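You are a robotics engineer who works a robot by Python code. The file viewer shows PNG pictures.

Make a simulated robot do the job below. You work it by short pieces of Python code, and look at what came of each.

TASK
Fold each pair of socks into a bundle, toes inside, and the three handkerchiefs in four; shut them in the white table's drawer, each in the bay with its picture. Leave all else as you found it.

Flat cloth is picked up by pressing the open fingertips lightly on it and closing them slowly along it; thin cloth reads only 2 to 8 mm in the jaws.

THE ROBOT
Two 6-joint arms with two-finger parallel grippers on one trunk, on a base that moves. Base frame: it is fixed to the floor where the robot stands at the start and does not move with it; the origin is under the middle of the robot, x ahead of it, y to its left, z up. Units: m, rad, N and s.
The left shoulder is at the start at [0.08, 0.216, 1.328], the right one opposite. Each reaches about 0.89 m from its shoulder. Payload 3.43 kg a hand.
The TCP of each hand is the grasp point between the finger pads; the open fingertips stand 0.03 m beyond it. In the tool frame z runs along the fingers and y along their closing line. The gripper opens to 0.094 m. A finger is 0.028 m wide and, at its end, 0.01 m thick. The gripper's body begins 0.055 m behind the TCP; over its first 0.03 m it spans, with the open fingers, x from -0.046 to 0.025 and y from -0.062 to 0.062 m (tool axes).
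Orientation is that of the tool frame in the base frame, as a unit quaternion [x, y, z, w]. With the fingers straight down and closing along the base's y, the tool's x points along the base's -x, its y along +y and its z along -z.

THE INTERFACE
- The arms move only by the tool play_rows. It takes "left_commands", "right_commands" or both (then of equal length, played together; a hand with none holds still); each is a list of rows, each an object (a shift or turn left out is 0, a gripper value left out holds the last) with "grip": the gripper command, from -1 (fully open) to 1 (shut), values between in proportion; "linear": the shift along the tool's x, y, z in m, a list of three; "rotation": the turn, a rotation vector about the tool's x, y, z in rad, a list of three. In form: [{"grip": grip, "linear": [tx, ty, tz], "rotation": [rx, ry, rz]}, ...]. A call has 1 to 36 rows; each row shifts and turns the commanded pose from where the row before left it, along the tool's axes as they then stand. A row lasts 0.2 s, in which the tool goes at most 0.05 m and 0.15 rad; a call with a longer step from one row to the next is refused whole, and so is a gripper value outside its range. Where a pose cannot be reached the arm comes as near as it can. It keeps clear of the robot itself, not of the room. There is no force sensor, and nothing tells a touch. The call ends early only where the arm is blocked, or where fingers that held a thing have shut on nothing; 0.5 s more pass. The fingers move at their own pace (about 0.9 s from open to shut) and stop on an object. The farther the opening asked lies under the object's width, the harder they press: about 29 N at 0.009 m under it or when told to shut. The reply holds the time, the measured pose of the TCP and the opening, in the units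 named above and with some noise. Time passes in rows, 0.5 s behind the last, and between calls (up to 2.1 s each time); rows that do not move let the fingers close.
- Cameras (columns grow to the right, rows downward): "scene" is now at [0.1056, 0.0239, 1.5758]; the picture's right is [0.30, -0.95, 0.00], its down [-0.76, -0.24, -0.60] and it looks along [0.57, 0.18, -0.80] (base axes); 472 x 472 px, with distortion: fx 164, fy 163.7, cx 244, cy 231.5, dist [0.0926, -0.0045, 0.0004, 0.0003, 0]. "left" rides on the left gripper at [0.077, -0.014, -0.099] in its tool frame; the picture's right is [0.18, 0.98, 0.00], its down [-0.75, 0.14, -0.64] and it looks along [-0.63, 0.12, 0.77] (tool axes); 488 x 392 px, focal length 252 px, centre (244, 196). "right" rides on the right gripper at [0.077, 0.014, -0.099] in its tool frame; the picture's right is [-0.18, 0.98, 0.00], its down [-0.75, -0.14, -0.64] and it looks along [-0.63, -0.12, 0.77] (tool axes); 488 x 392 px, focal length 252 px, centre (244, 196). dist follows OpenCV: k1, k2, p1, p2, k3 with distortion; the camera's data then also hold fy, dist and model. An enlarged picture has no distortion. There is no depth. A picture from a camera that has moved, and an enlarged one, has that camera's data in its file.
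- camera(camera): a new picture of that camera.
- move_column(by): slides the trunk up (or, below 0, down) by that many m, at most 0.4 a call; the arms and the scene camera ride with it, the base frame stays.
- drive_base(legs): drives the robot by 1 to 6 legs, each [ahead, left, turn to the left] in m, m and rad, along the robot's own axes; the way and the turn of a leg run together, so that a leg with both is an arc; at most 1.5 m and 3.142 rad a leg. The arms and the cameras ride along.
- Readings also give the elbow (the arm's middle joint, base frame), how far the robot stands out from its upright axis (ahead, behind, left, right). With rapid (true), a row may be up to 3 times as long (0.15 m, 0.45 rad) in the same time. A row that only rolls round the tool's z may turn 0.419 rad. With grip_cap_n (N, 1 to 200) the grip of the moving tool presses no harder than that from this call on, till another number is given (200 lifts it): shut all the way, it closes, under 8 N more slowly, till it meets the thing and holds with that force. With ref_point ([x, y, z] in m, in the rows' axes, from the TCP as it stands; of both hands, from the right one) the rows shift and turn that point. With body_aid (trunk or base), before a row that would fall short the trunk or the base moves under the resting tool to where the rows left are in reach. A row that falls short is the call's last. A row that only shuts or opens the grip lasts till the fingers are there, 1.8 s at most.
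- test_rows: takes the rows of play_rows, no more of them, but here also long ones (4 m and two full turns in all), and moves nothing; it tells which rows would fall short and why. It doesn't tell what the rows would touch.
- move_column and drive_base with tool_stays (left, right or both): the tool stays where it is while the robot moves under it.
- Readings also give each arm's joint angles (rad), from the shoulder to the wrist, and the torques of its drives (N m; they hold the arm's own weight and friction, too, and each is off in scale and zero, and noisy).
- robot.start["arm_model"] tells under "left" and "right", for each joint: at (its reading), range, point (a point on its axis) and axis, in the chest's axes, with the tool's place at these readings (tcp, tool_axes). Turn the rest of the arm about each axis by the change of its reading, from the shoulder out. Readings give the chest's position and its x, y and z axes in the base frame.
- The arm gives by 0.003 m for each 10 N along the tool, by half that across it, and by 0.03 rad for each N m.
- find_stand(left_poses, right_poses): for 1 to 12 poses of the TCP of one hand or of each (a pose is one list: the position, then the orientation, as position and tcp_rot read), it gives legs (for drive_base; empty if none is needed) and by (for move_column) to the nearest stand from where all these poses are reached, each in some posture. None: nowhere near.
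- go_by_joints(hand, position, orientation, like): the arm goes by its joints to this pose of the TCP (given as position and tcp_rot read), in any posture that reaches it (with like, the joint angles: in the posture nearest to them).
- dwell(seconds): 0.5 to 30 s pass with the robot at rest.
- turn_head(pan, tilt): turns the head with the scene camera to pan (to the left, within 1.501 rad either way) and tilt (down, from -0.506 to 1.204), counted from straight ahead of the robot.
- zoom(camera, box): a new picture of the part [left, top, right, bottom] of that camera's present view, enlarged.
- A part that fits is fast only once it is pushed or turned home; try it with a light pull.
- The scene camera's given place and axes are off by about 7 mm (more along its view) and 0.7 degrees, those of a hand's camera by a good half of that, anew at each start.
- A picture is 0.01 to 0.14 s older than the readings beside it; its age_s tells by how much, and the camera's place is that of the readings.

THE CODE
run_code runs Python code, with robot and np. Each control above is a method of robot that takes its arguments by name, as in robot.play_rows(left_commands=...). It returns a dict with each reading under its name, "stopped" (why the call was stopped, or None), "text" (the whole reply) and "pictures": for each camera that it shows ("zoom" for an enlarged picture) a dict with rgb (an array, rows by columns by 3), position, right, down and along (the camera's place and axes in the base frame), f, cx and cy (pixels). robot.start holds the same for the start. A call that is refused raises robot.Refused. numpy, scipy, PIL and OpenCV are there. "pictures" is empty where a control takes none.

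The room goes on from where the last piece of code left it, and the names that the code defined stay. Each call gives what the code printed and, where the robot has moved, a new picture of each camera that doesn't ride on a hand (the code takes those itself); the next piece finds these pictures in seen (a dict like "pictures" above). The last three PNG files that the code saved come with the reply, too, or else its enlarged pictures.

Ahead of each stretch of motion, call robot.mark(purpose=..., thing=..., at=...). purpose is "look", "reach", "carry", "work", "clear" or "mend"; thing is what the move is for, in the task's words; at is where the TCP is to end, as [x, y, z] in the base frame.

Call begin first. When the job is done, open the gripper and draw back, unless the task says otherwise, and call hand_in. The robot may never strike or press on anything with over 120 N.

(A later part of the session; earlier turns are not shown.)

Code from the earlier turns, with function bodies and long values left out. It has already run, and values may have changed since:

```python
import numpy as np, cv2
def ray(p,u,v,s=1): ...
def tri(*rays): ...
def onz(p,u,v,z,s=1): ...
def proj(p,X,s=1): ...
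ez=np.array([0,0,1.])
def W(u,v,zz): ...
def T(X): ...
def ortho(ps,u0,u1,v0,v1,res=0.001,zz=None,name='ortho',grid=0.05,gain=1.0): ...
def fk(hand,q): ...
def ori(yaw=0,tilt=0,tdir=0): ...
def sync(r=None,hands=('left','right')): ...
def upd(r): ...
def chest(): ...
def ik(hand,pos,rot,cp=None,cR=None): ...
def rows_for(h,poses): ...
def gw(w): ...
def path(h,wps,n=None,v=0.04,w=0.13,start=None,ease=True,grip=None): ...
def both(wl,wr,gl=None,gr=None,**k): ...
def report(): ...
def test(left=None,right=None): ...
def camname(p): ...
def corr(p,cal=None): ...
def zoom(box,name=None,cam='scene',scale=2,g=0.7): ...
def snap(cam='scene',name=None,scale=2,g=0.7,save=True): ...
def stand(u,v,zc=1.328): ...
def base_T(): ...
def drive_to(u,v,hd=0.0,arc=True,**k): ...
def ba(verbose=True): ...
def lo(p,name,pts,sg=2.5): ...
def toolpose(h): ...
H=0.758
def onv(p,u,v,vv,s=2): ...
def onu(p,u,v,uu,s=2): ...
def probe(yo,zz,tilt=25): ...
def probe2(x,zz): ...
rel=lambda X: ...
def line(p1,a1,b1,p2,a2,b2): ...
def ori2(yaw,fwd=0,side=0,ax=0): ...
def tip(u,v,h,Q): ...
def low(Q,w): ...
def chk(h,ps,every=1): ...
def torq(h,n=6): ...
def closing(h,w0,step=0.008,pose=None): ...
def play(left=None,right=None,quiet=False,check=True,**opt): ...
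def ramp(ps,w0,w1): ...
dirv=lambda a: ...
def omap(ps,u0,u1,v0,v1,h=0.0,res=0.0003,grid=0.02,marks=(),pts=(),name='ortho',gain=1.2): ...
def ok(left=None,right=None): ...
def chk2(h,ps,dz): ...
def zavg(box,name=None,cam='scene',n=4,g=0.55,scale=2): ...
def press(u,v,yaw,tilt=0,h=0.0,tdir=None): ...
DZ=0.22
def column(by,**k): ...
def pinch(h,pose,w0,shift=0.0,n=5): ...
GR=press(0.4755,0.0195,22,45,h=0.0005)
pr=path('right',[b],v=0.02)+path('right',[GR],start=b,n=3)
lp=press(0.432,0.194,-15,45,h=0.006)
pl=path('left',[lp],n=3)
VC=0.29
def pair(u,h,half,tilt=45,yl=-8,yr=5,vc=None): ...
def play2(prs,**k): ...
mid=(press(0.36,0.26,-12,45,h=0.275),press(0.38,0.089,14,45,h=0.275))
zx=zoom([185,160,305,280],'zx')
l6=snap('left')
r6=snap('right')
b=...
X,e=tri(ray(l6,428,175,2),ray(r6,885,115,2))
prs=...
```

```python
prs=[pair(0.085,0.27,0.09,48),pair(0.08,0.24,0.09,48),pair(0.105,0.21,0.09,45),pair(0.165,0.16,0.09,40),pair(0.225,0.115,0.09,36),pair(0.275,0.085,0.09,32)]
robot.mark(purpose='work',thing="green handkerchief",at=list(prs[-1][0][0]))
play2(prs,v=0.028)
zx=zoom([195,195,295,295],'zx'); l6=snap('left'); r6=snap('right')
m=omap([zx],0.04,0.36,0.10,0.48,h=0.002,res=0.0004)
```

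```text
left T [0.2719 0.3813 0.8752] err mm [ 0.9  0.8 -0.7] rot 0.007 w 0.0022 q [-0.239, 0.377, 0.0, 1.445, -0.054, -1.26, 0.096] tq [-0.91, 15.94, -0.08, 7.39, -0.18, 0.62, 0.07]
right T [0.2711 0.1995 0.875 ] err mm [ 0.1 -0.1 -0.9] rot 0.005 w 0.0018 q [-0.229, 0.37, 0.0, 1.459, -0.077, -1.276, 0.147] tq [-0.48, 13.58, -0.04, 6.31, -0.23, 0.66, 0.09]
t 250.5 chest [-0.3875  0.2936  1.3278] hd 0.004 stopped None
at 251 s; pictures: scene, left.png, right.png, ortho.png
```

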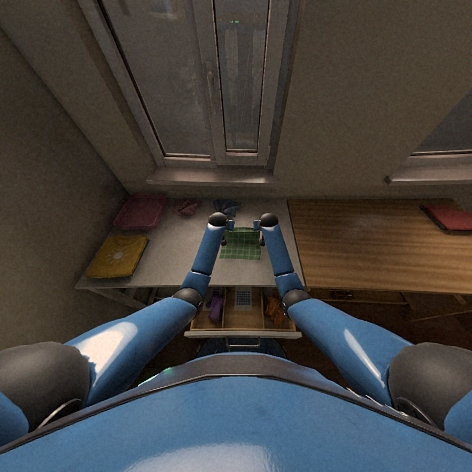

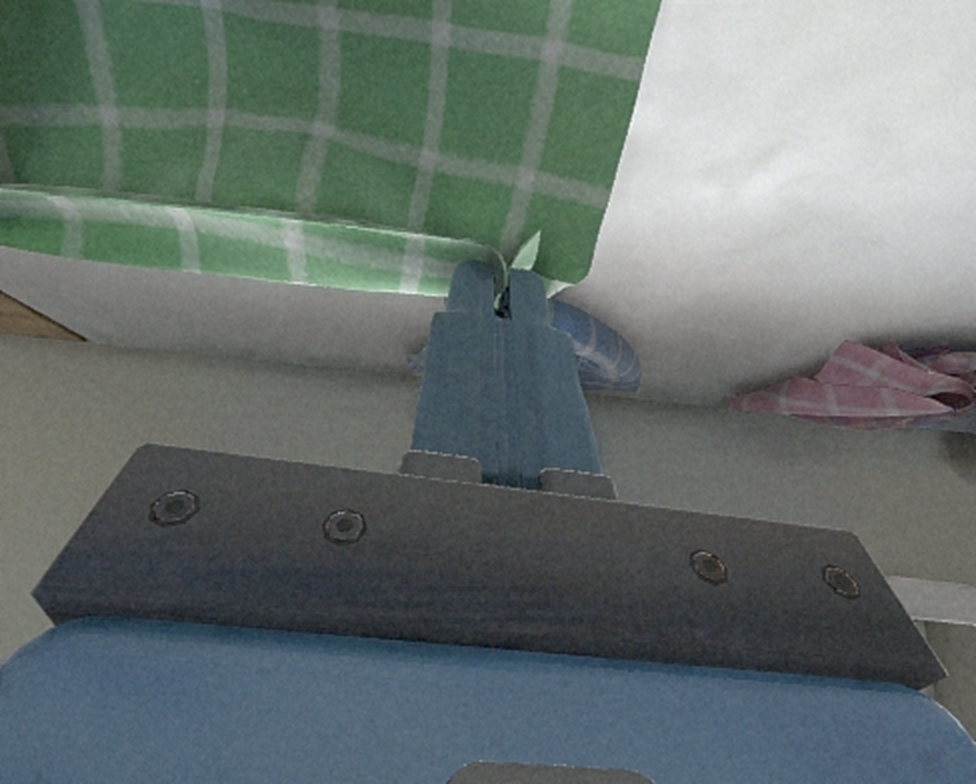

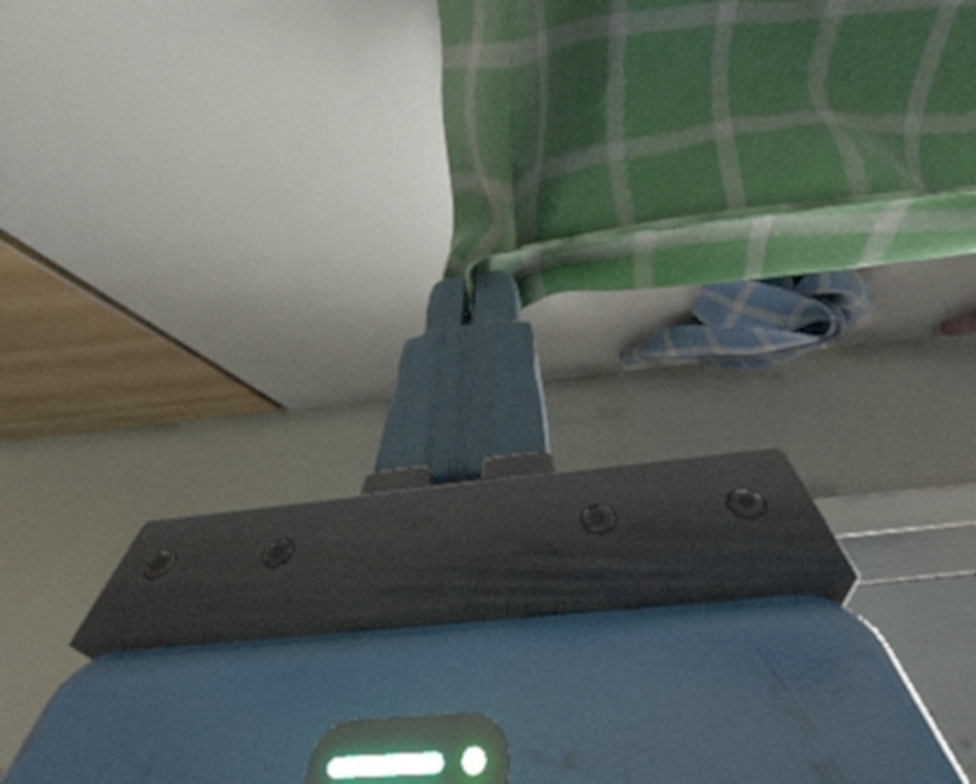

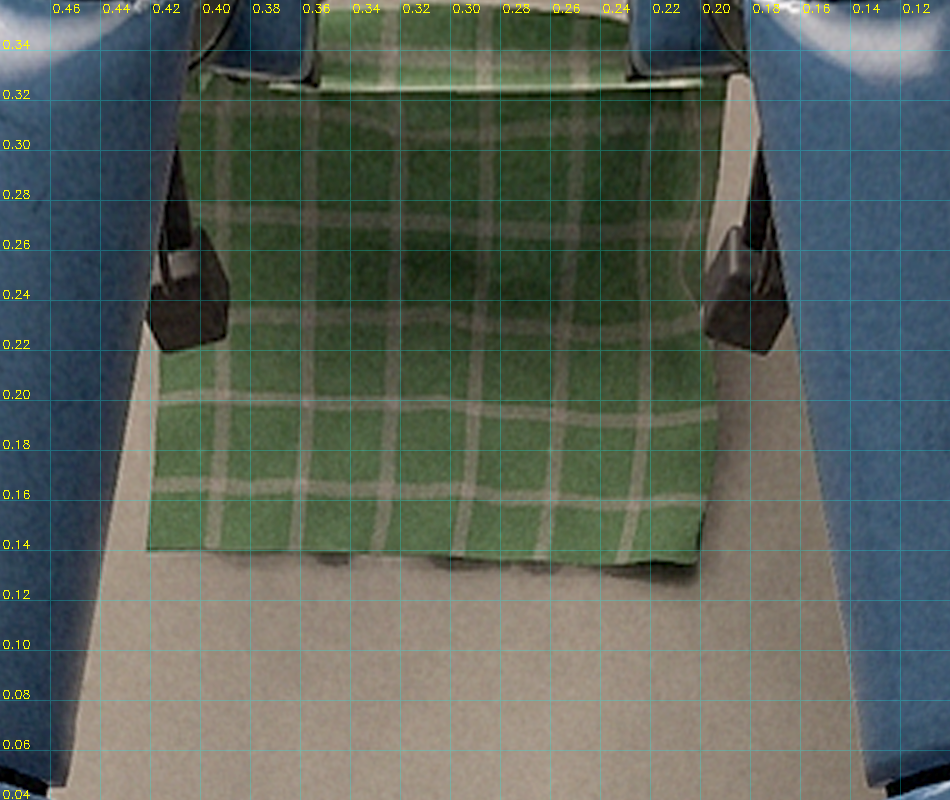

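```python
report()
ps=zoom([185,185,305,305],'s.png')
pl=snap('left','l.png'); pr=snap('right','r.png')
```

```text
left T [0.2719 0.3813 0.8752] err mm [ 0.9  0.8 -0.7] rot 0.007 w 0.0022 q [-0.239, 0.377, 0.0, 1.445, -0.054, -1.26, 0.096] tq [-0.91, 15.94, -0.08, 7.39, -0.18, 0.62, 0.07]
right T [0.2711 0.1995 0.875 ] err mm [ 0.1 -0.1 -0.9] rot 0.005 w 0.0018 q [-0.229, 0.37, 0.0, 1.459, -0.077, -1.276, 0.147] tq [-0.48, 13.58, -0.04, 6.31, -0.23, 0.66, 0.09]
t 250.5 chest [-0.3875  0.2936  1.3278] hd 0.004 stopped None
at 251 s; pictures: s.png.png, l.png.png, r.png.png
```

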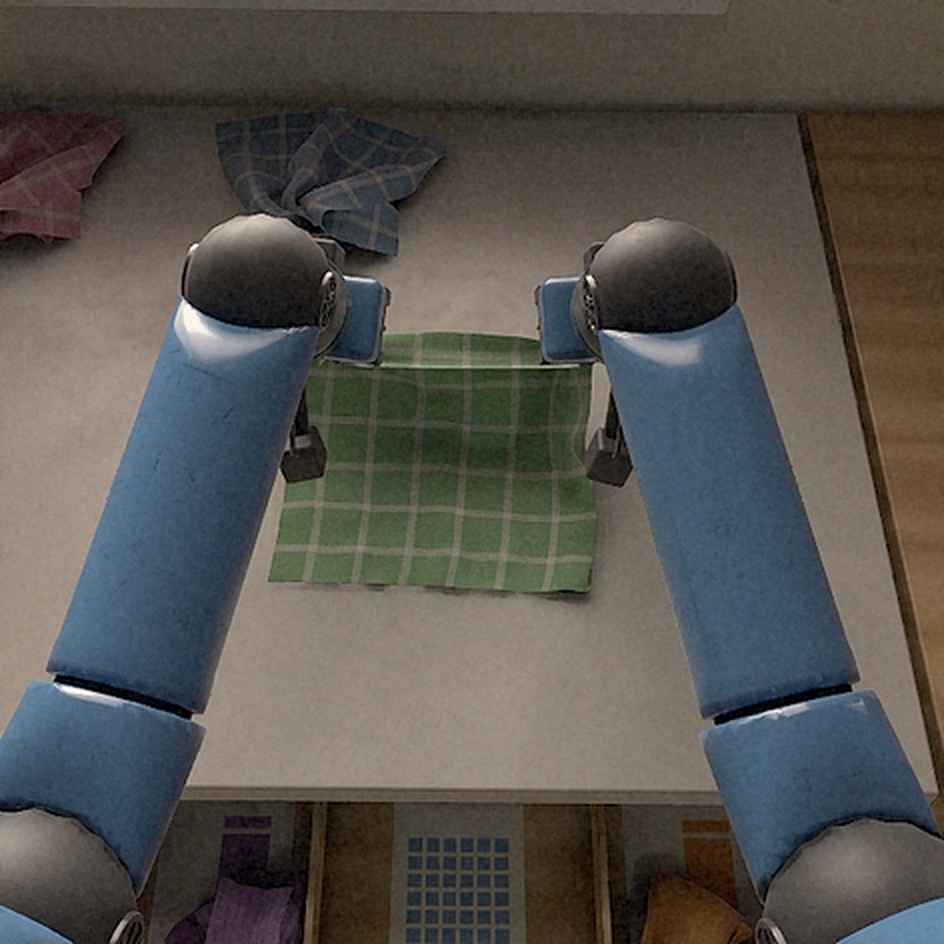

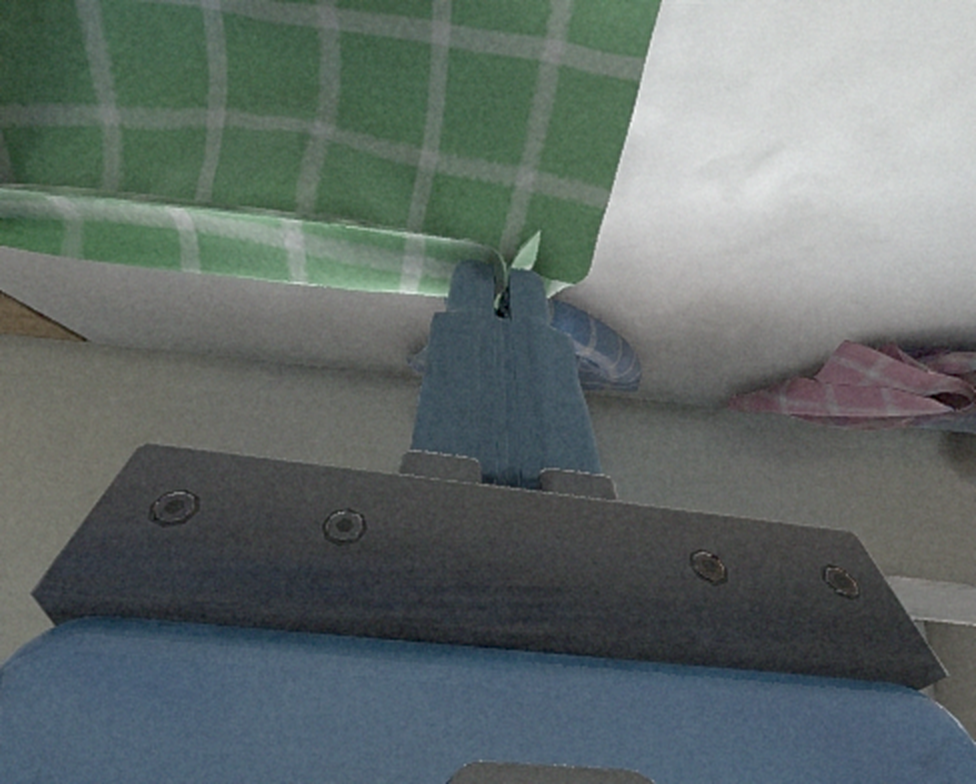

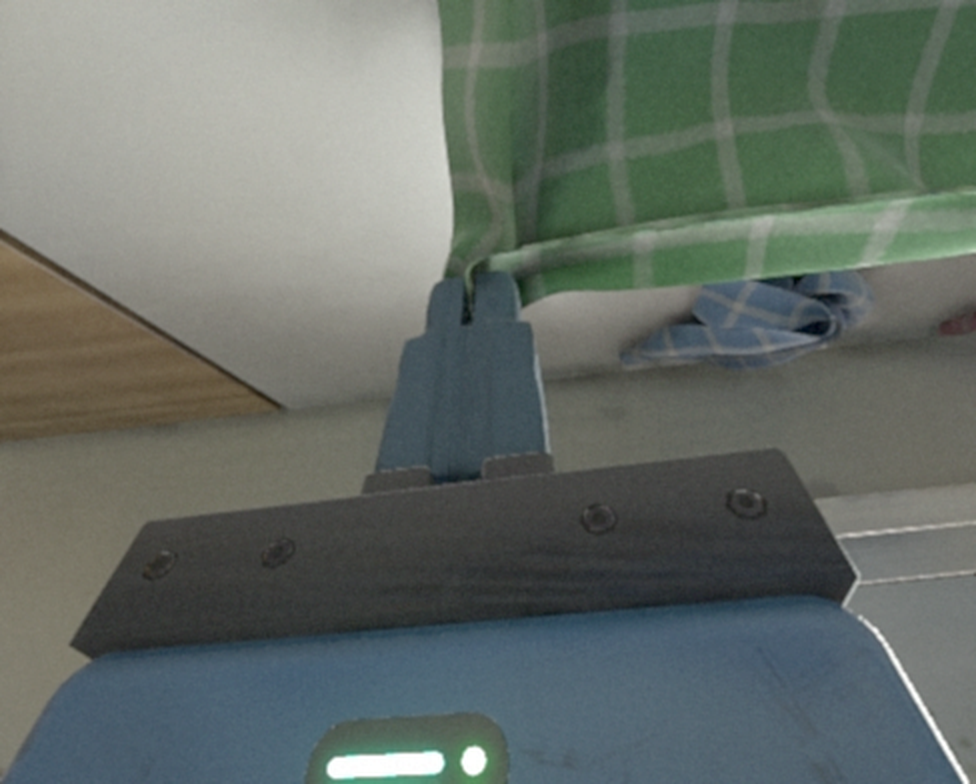

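```python
p=zavg([240,220,275,265],'s',n=4)
pr2=zavg([170,0,350,170],'r',cam='right',n=3,g=0.8)
pl2=zavg([170,0,350,170],'l',cam='left',n=3,g=0.8)
```

```text
at 251 s; pictures: s.png, r.png, l.png
```

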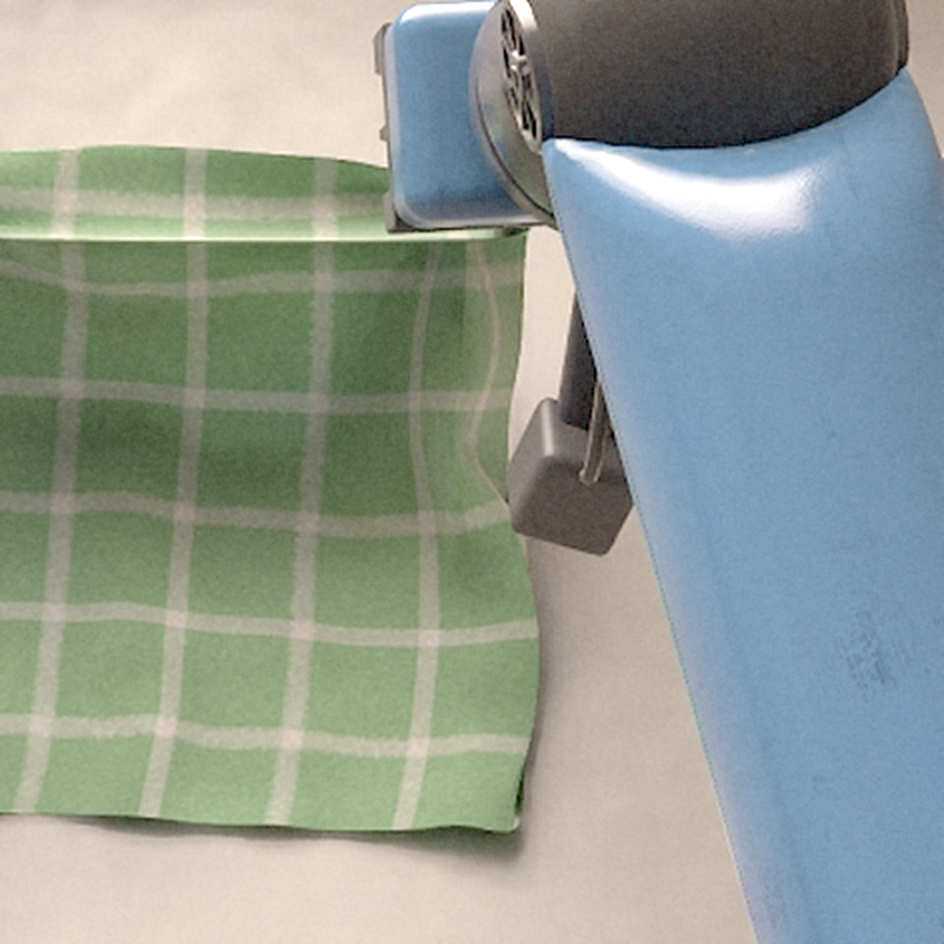

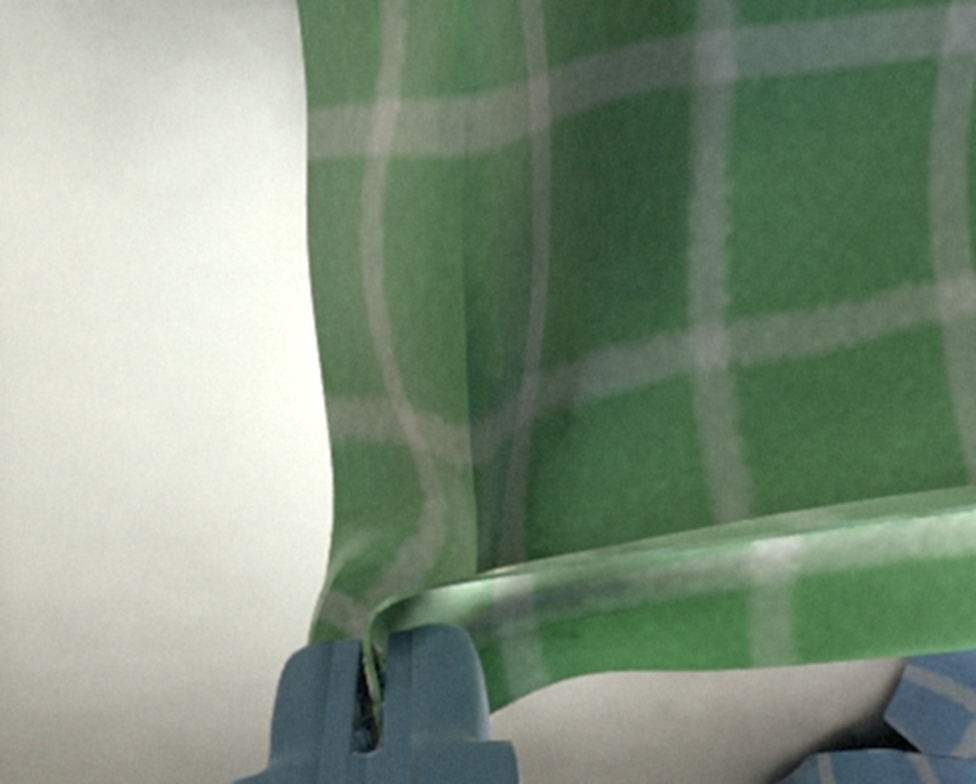

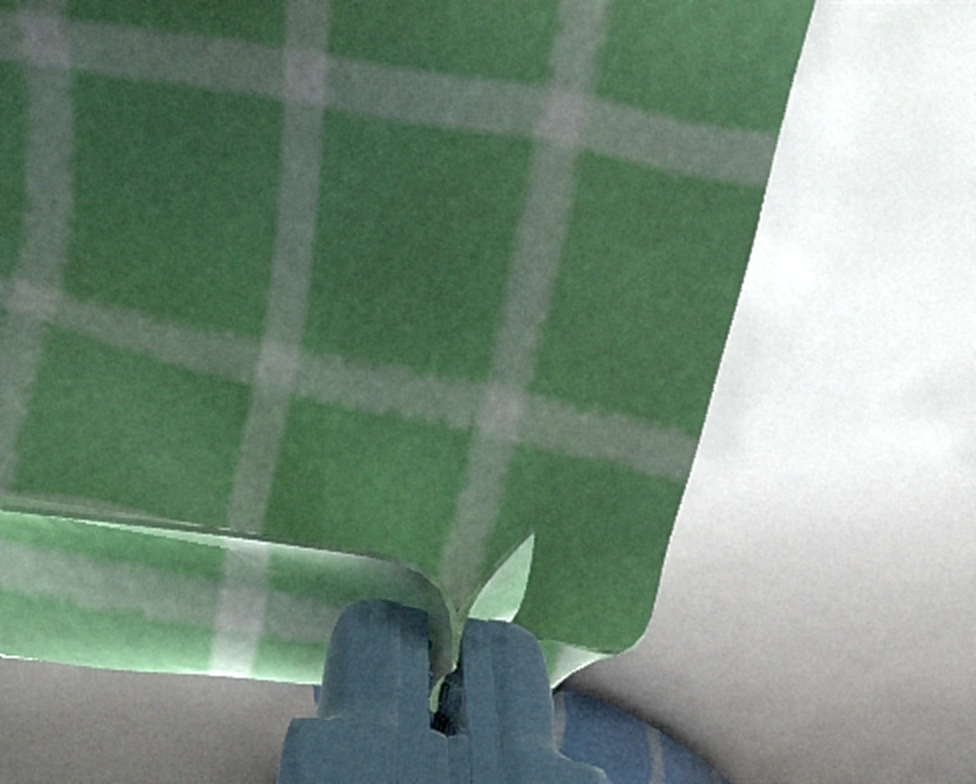

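```python
def edge(u,v,h,Q):
    return (W(u,v,H+h)-0.03*Q.apply([0,0,1])-0.014*Q.apply([1,0,0]),Q)
for side in (20,35,50):
    ps=[edge(0.275,0.2,0.085,ori2(5,32,side)),edge(0.2,0.2,0.16,ori2(5,40,side)),edge(0.11,0.2,0.245,ori2(5,45,side)),edge(0.15,0.2,0.02,ori2(5,10,side))]
    print(side); chk('right',ps)
```

```text
20
0 [0.271 0.19  0.874] [-0.11  0.34  1.48 -0.25 -1.21 -0.11] 0.554 el [-0.15  0.1   1.  ]
1 [0.191 0.19  0.948] [-0.15  0.11  1.98 -0.16 -1.34 -0.22] 0.437 el [-0.23  0.09  0.97]
2 [0.099 0.191 1.033] [-0.23 -0.04  2.42 -0.07 -1.54 -0.32] 0.311 el [-0.29  0.08  0.96]
3 [0.159 0.19  0.808] [-0.1   0.21  1.53 -0.32 -1.52 -0.06] 0.543 el [-0.19  0.09  0.98]
35
0 [0.271 0.182 0.871] [-0.    0.32  1.42 -0.56 -1.15 -0.03] 0.565 el [-0.16  0.08  1.  ]
1 [0.191 0.183 0.945] [-0.03  0.08  1.94 -0.45 -1.24 -0.21] 0.446 el [-0.24  0.08  0.97]
2 [0.099 0.183 1.029] [-0.08 -0.1   2.4  -0.36 -1.41 -0.37] 0.317 el [-0.31  0.08  0.96]
3 [0.159 0.183 0.805] [ 0.03  0.21  1.45 -0.61 -1.48  0.06] 0.559 el [-0.2   0.08  0.98]
50
0 [0.271 0.176 0.865] [ 0.08  0.33  1.3  -0.88 -1.11  0.1 ] 0.587 el [-0.16  0.07  1.  ]
1 [0.191 0.176 0.939] [ 0.07  0.05  1.86 -0.75 -1.16 -0.16] 0.466 el [-0.25  0.07  0.97]
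2 [0.099 0.177 1.024] [ 0.05 -0.16  2.34 -0.65 -1.27 -0.36] 0.335 el [-0.33  0.08  0.96]
3 [0.159 0.176 0.799] [ 0.14  0.23  1.29 -0.89 -1.46  0.21] 0.589 el [-0.19  0.06  0.98]
at 251 s; pictures: none, as the robot has not moved
```

```python
def pair2(u,h,half,tilt=45,sl=0,sr=0,yl=-8,yr=5,vc=None):
    vc=VC if vc is None else vc
    return edge(u,vc+half,h,ori2(yl,tilt,-sl,yl)),edge(u,vc-half,h,ori2(yr,tilt,sr,yr))
prs=[pair2(0.21,0.165,0.09,40,0,22),pair2(0.13,0.225,0.09,45,0,38),pair2(0.11,0.24,0.09,45,0,40)]
robot.mark(purpose='mend',thing='green handkerchief',at=[float(x) for x in prs[-1][1][0]])
play2(prs,v=0.03)
ps=zoom([185,195,305,315],'s'); pl=snap('left','l'); pr=snap('right','r')
```

```text
left T [0.0991 0.3821 1.0279] err mm [ 0.3  0.5 -1.2] rot 0.007 w 0.0022 q [-0.393, 0.009, 0.0, 2.382, -0.176, -1.614, 0.164] tq [-0.34, 8.37, -0.06, 5.66, -0.22, 0.69, 0.01]
right T [0.1004 0.1791 1.0202] err mm [-0.1  0.  -1.6] rot 0.002 w 0.0018 q [0.023, -0.108, 0.0, 2.346, 0.567, -1.389, 0.346] tq [-0.11, 5.61, -0.04, 5.31, 0.57, 0.94, 0.06]
t 252.8 chest [-0.3868  0.2937  1.3277] hd 0.004 stopped None
at 254 s; pictures: scene, s.png, l.png, r.png
```

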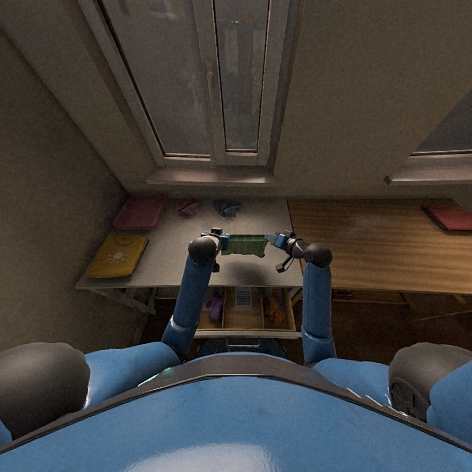

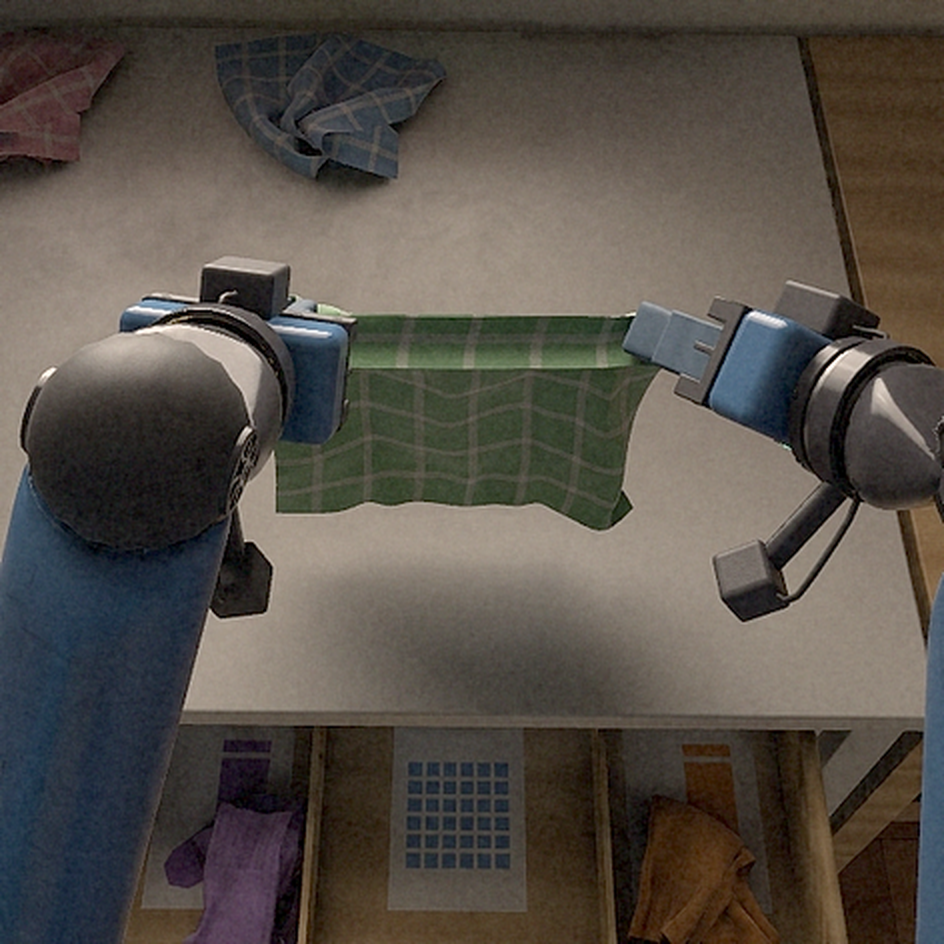

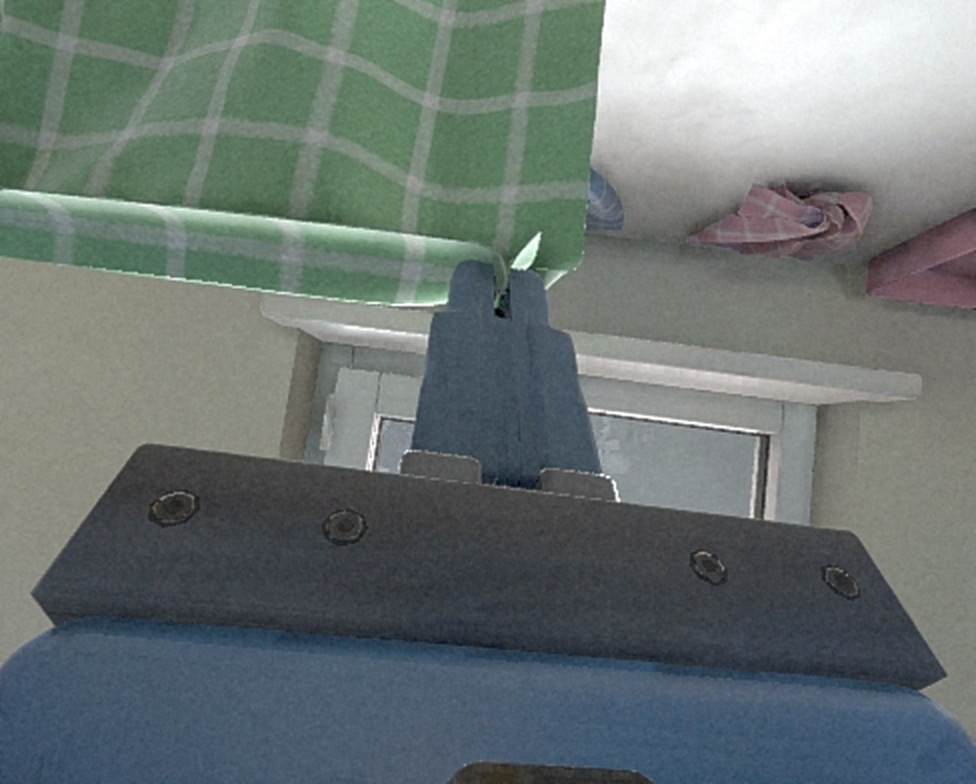

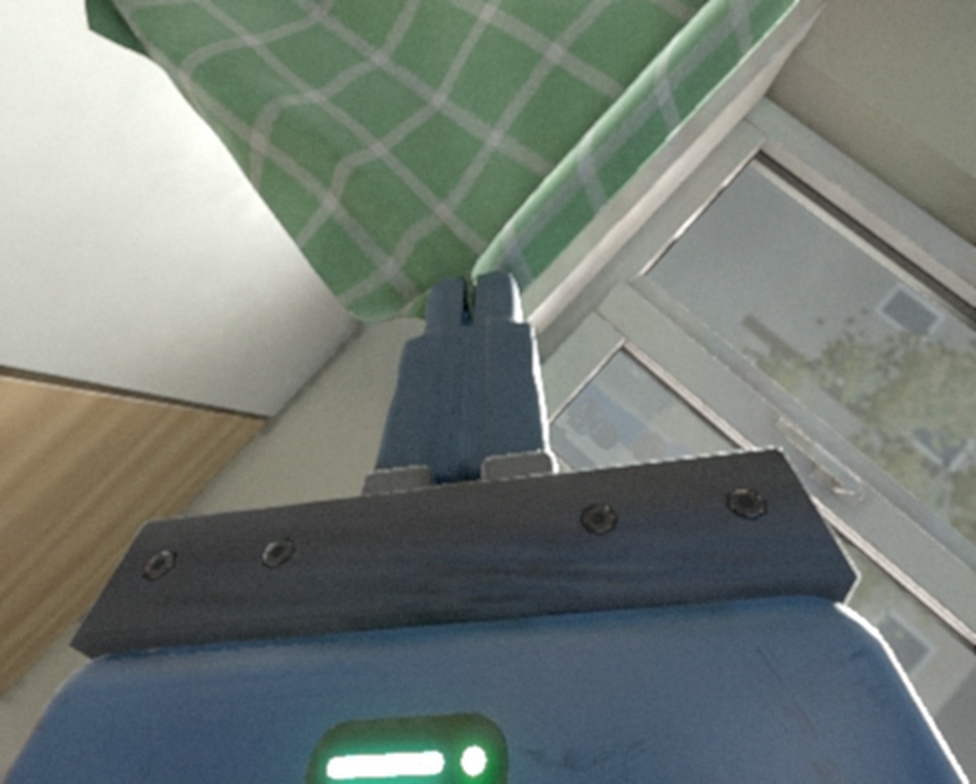

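```python
ps=zavg([220,228,276,270],'s',n=3); pr=snap('right','r'); pl=snap('left','l')
```

```text
at 256 s; pictures: s.png, r.png, l.png
```

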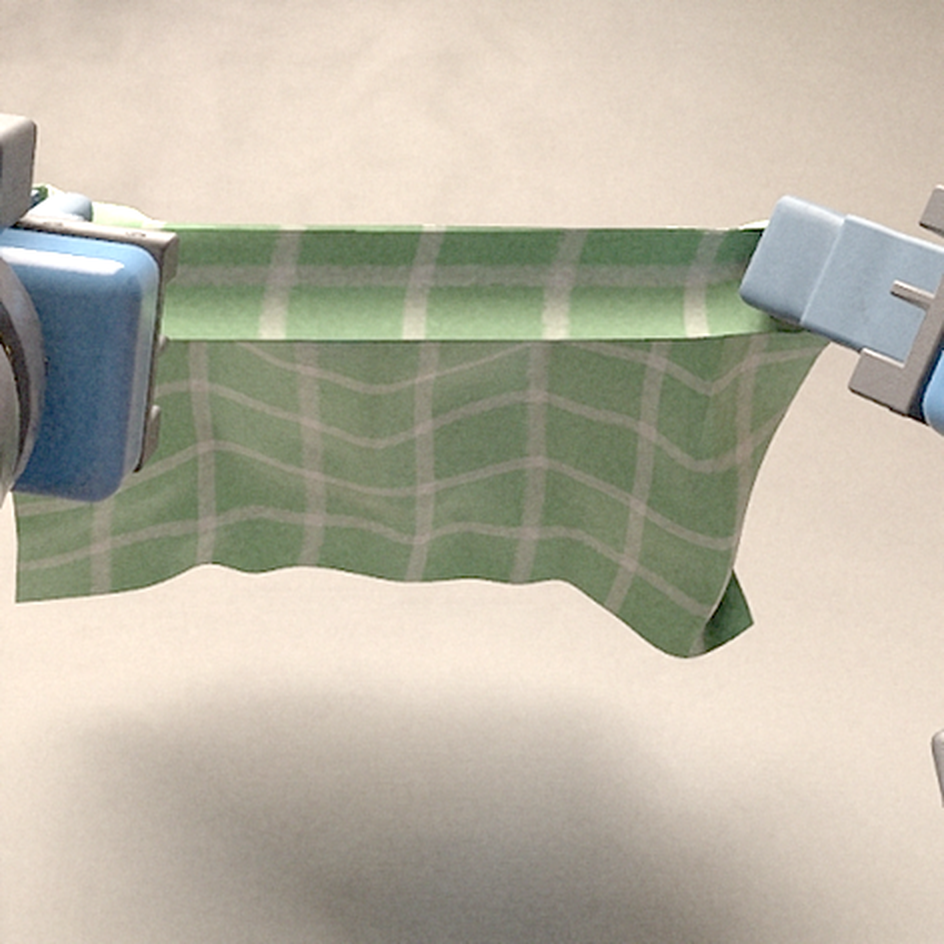

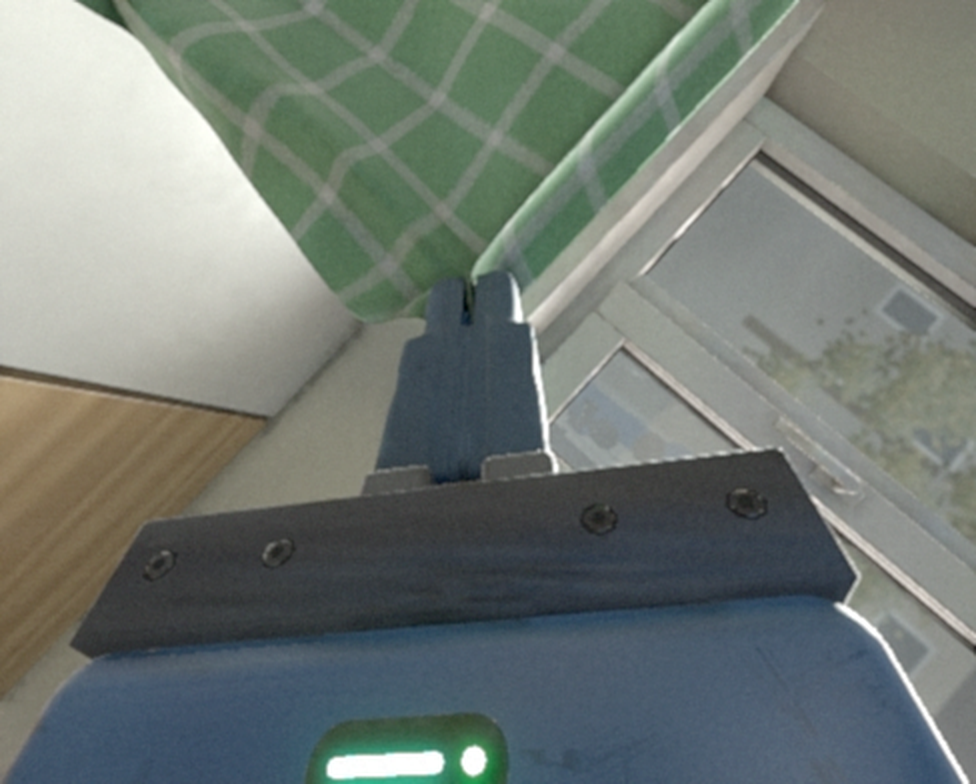

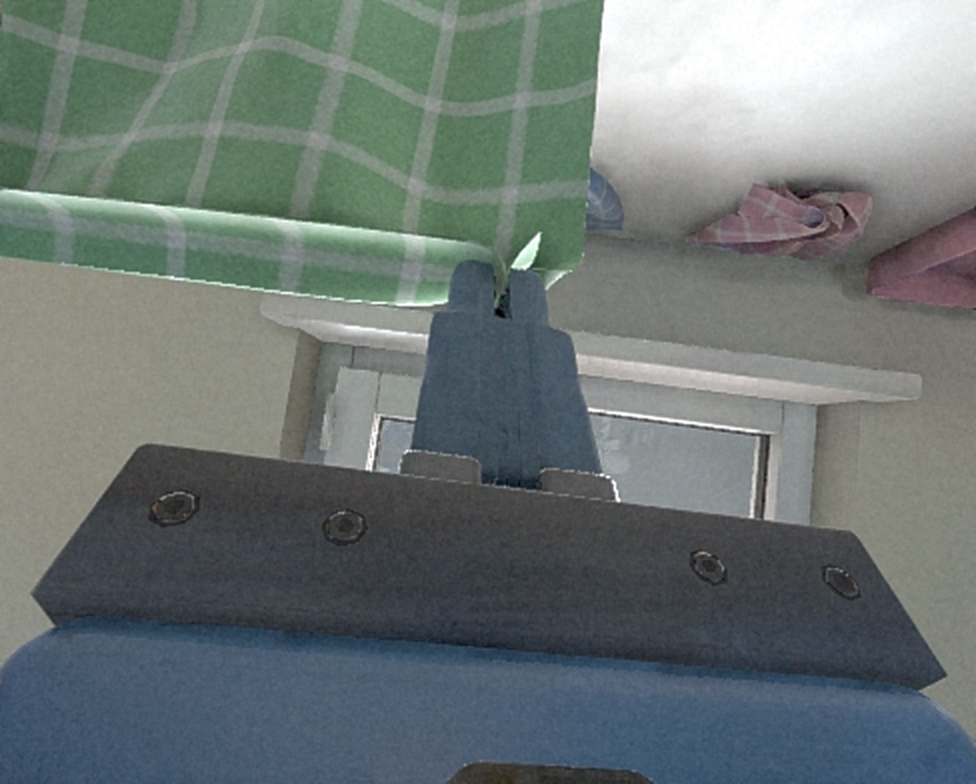

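```python
print(tri(ray(ps,753,623,2),ray(pr,90,30,2)))
for xy in [(17,601),(205,563),(415,581),(560,580),(690,657),(753,623)]:
    print(xy,[ (T(onz(ps,*xy,H+hh,2))[:2]).round(3) for hh in (0.015,0.03)])
```

```text
(array([0.8279, 0.3797, 0.8443]), [0.005956242081193767, 0.005956242081193764])
(17, 601) [array([0.143, 0.41 ]), array([0.136, 0.408])]
(205, 563) [array([0.158, 0.351]), array([0.15, 0.35])]
(415, 581) [array([0.152, 0.283]), array([0.144, 0.283])]
(560, 580) [array([0.153, 0.237]), array([0.145, 0.238])]
(690, 657) [array([0.126, 0.196]), array([0.119, 0.198])]
(753, 623) [array([0.138, 0.175]), array([0.13 , 0.178])]
at 256 s; pictures: none, as the robot has not moved
```

```python
def pair3(u,hl,hr,half,tilt,vc,sr=40,sl=0,yl=-8,yr=5):
    d=np.sqrt(max(half**2-((hl-hr)/2)**2,1e-6))
    return edge(u,vc+d,hl,ori2(yl,tilt,-sl,yl)),edge(u,vc-d,hr,ori2(yr,tilt,sr,yr))
prs=[pair3(0.11,0.235,0.215,0.09,45,0.293),pair3(0.118,0.22,0.197,0.09,45,0.312),pair3(0.14,0.198,0.185,0.09,44,0.328),pair3(0.18,0.162,0.16,0.09,41,0.33),pair3(0.215,0.135,0.135,0.09,38,0.33)]
robot.mark(purpose='work',thing='green handkerchief',at=[float(x) for x in prs[-1][1][0]])
play2(prs,v=0.016)
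ps=zavg([205,215,280,280],'s',n=2); pr=snap('right','r')
```

```text
left T [0.2088 0.422  0.9245] err mm [ 1.2  1.  -0.8] rot 0.010 w 0.0022 q [-0.182, 0.166, 0.0, 1.869, -0.024, -1.363, 0.028] tq [-0.97, 11.64, -0.08, 7.18, -0.13, 0.65, 0.09]
right T [0.2096 0.2192 0.9163] err mm [ 0.2  0.5 -1.4] rot 0.004 w 0.0018 q [-0.065, 0.138, 0.0, 1.758, 0.59, -1.176, 0.211] tq [-0.41, 9.23, -0.15, 6.37, 0.5, 0.88, 0.13]
t 258.6 chest [-0.387   0.2938  1.3277] hd 0.004 stopped None
at 259 s; pictures: scene, s.png, r.png
```

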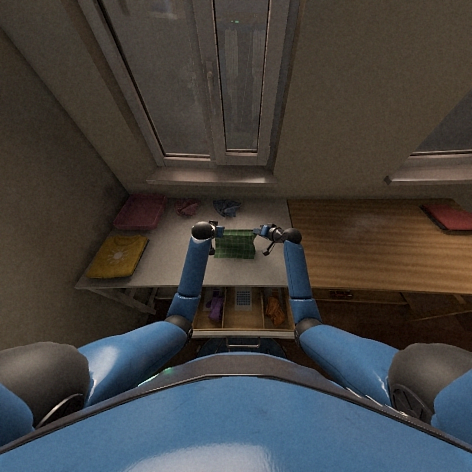

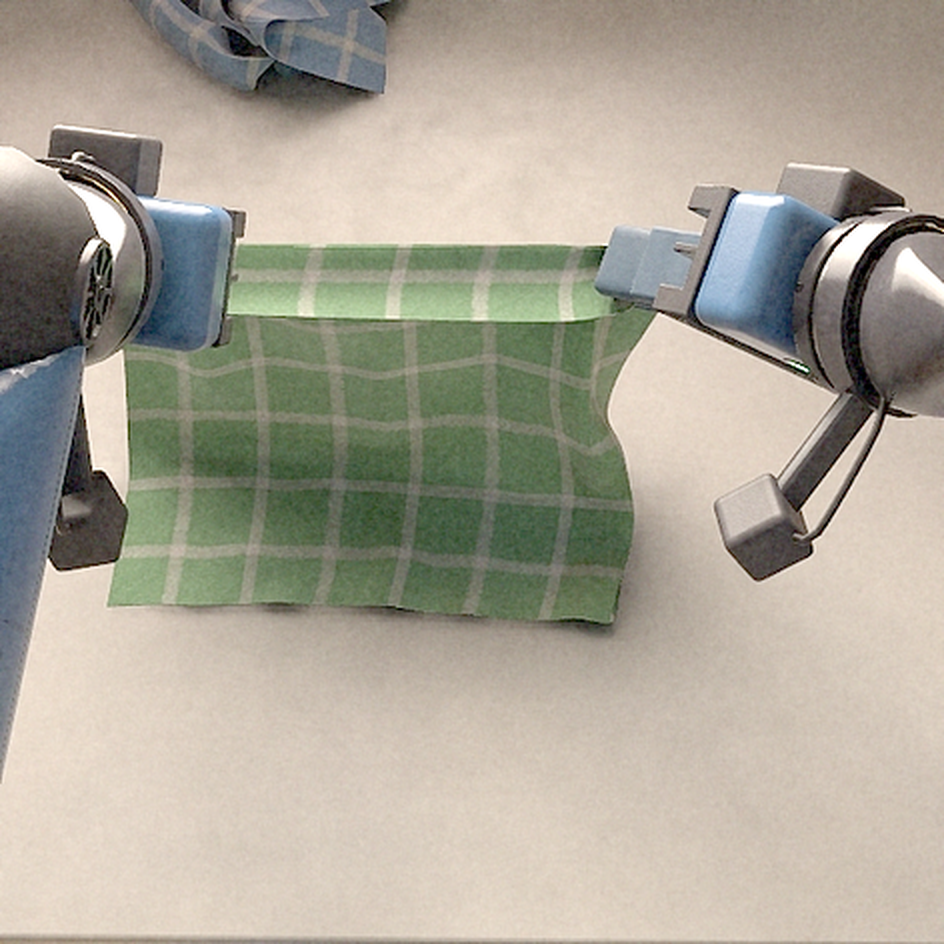

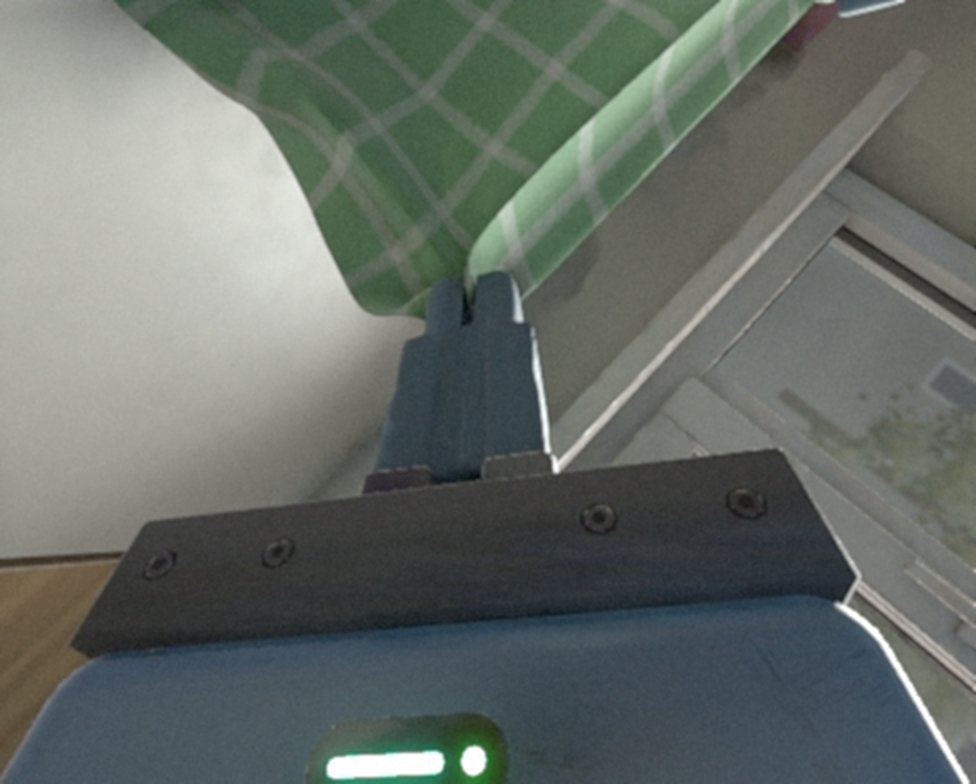

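```python
prs=[pair3(0.235,0.13,0.13,0.09,37,0.36),pair3(0.25,0.125,0.125,0.09,36,0.40)]
robot.mark(purpose='work',thing='green handkerchief',at=[float(x) for x in prs[-1][1][0]])
play2(prs,v=0.016)
ps=zavg([195,210,270,275],'s',n=2); pr=snap('right','r')
```

```text
left T [0.245  0.4911 0.9146] err mm [ 1.3  0.2 -0.9] rot 0.007 w 0.0022 q [-0.01, 0.255, 0.0, 1.73, 0.077, -1.354, -0.127] tq [-0.67, 13.59, -0.05, 7.29, -0.06, 0.7, 0.06]
right T [0.2457 0.2888 0.9067] err mm [ 0.2  0.2 -1.2] rot 0.001 w 0.0018 q [-0.206, 0.276, 0.0, 1.552, 0.525, -1.082, 0.291] tq [0.13, 11.74, -0.13, 6.53, 0.6, 0.84, 0.02]
t 260.6 chest [-0.387   0.2936  1.3277] hd 0.004 stopped None
at 261 s; pictures: scene, s.png, r.png
```

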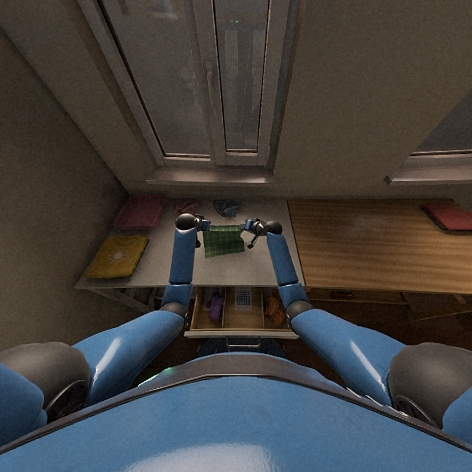

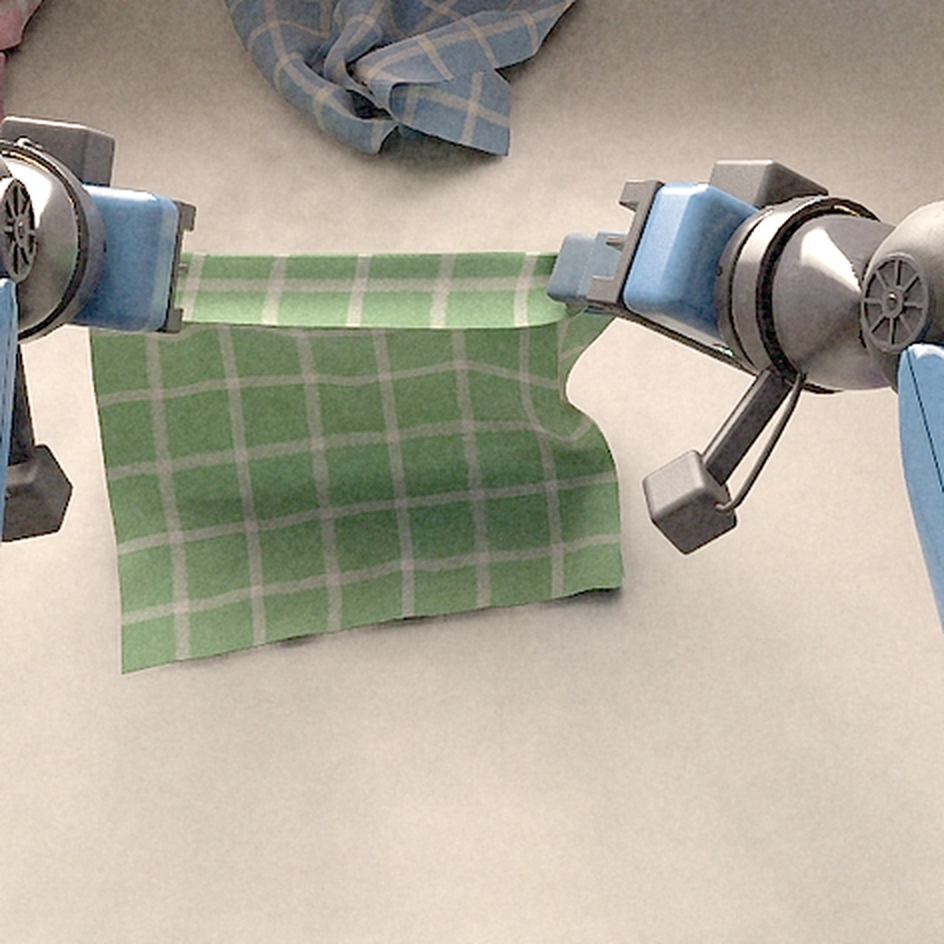

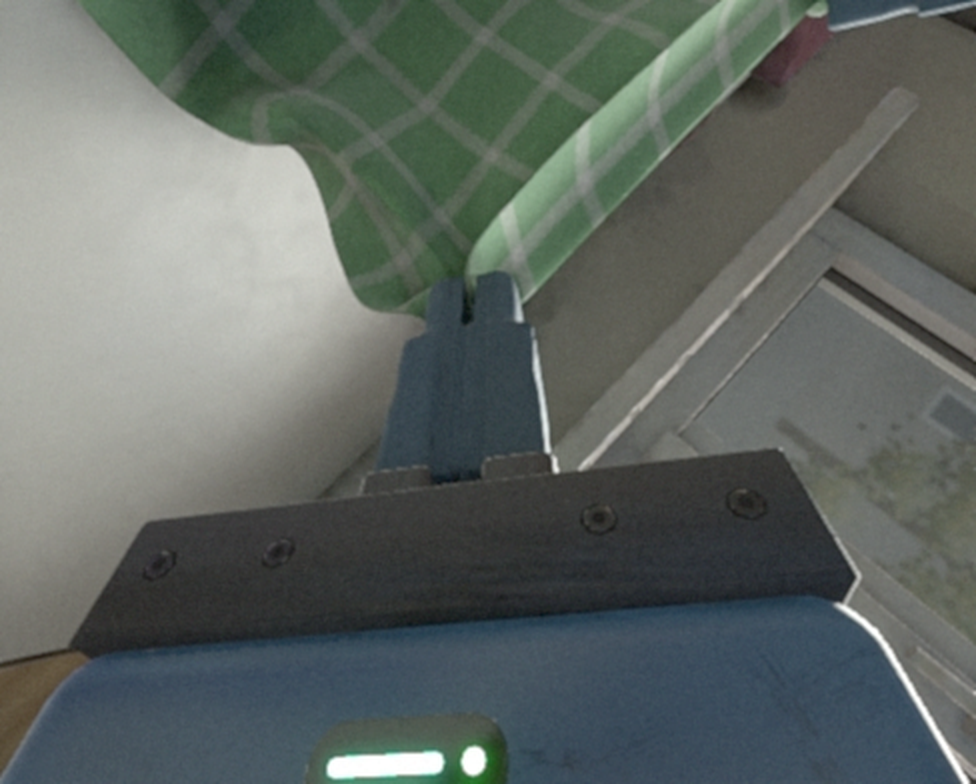

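```python
for fwd,side in ((25,80),(35,80),(20,70)):
    ps=[edge(0.25,0.31,0.125,ori2(5,36,40)),edge(0.2,0.27,0.18,ori2(5,fwd,60)),edge(0.13,0.23,0.24,ori2(5,fwd,side)),edge(0.2,0.23,0.15,ori2(5,fwd,side)),edge(0.275,0.23,0.09,ori2(5,fwd,side-15))]
    print(fwd,side); chk('right',ps)
chk('left',[edge(0.13,0.41,0.24,ori2(-8,t,0,-8)) for t in (45,35,28)])
print([k for k in robot.start.keys()])
print(robot.start['text'][:1500] if 'text' in robot.start else '')
```

```text
25 80
0 [0.244 0.29  0.909] [-0.24  0.25  1.59 -0.44 -1.04 -0.33] 0.53 el [-0.18  0.11  0.99]
1 [0.2   0.242 0.956] [-0.    0.2   1.71 -0.94 -1.31 -0.21] 0.504 el [-0.2   0.08  0.98]
2 [0.13  0.198 1.005] [ 0.18  0.02  1.89 -1.33 -1.38 -0.22] 0.459 el [-0.26  0.07  0.97]
3 [0.2   0.198 0.915] [ 0.15  0.19  1.39 -1.4  -1.29  0.1 ] 0.57 el [-0.2   0.06  0.98]
4 [0.275 0.201 0.863] [ 0.1   0.43  1.03 -1.19 -1.18  0.24] 0.629 el [-0.12  0.06  1.01]
35 80
0 [0.244 0.29  0.909] [-0.24  0.25  1.59 -0.44 -1.04 -0.33] 0.53 el [-0.18  0.11  0.99]
1 [0.194 0.242 0.955] [-0.04  0.09  1.81 -0.86 -1.12 -0.26] 0.48 el [-0.24  0.08  0.97]
2 [0.124 0.198 1.005] [ 0.15 -0.09  2.   -1.26 -1.18 -0.25] 0.431 el [-0.3   0.08  0.96]
3 [0.194 0.198 0.915] [ 0.12  0.08  1.52 -1.39 -1.08  0.07] 0.544 el [-0.24  0.07  0.97]
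4 [0.269 0.201 0.863] [ 0.07  0.31  1.19 -1.19 -0.99  0.2 ] 0.605 el [-0.16  0.07  0.99]
20 70
0 [0.244 0.29  0.909] [-0.24  0.25  1.59 -0.44 -1.04 -0.33] 0.53 el [-0.18  0.11  0.99]
1 [0.203 0.242 0.956] [ 0.01  0.25  1.64 -0.98 -1.4  -0.19] 0.518 el [-0.18  0.08  0.99]
2 [0.133 0.199 1.01 ] [ 0.17  0.1   1.93 -1.19 -1.54 -0.28] 0.45 el [-0.24  0.07  0.97]
3 [0.203 0.199 0.92 ] [ 0.14  0.24  1.45 -1.21 -1.39  0.02] 0.559 el [-0.18  0.06  0.98]
4 [0.278 0.204 0.868] [ 0.07  0.47  1.08 -0.98 -1.26  0.14] 0.622 el [-0.11  0.07  1.02]
0 [0.119 0.412 1.029] [-0.27  0.04  2.36 -0.09 -1.61  0.09] 0.331 el [-0.26  0.5   0.97]
1 [0.124 0.411 1.031] [-0.26  0.17  2.29 -0.07 -1.85  0.08] 0.351 el [-0.21  0.49  0.98]
2 [0.128 0.41  1.031] [-0.25  0.25  2.22 -0.05 -1.99  0.07] 0.37 el [-0.19  0.48  0.99]
['stopped', 'text', 'time', 'left_position', 'left_tcp_rot', 'left_width', 'left_joint angles', 'left_joint torques', 'left_elbow', 'right_position', 'right_tcp_rot', 'right_width', 'right_joint angles', 'right_joint torques', 'right_elbow', 'trunk travel left (down, up)', 'robot x, y, heading', 'stands out', 'chest position', 'chest axes', 'head pan, tilt', 'pictures', 'arm_model']
time: 0.0
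left_position: [0.3339, 0.3984, 0.8317]
left_tcp_rot: [-0.001, 1.0, 0.0, 0.0]
left_width: 0.094
left_joint angles: [0.625, -0.098, 0.0, 2.016, 0.0, -1.916, -0.623]
left_joint torques: [-0.9, 6.4, -0.07, 6.41, -0.05, -0.05, 0.06]
left_elbow: [0.081, 0.216, 0.964]
right_position: [0.3817, 0.0765, 0.872]
right_tcp_rot: [0.0, 1.0, 0.0, 0.0]
right_width: 0.094
right_joint angles: [-0.77, 0.218, 0.0, 1.77, 0.0, -1.988, 0.77]
right_joint torques: [-0.18, 10.09, -0.09, 5.18, -0.01, 0.06, 0.04]
right_elbow: [0.162, -0.136, 0.982]
trunk travel left (down, up): [-0.66, 0.18]
robot x, y, heading: [-0.0015, 0.005, -0.002]
stands out: [0.44, 0.33, 0.46, 0.31]
chest position: [0.0002, 0.0001, 1.328]
chest axes: [[1.0, 0.0, -0.0002], [0.0, 1.0, -0.0001], [0.0002, 0.0001, 1.0]]
head pan, tilt: [0.305, 0.925]
at 261 s; pictures: none, as the robot has not moved
```

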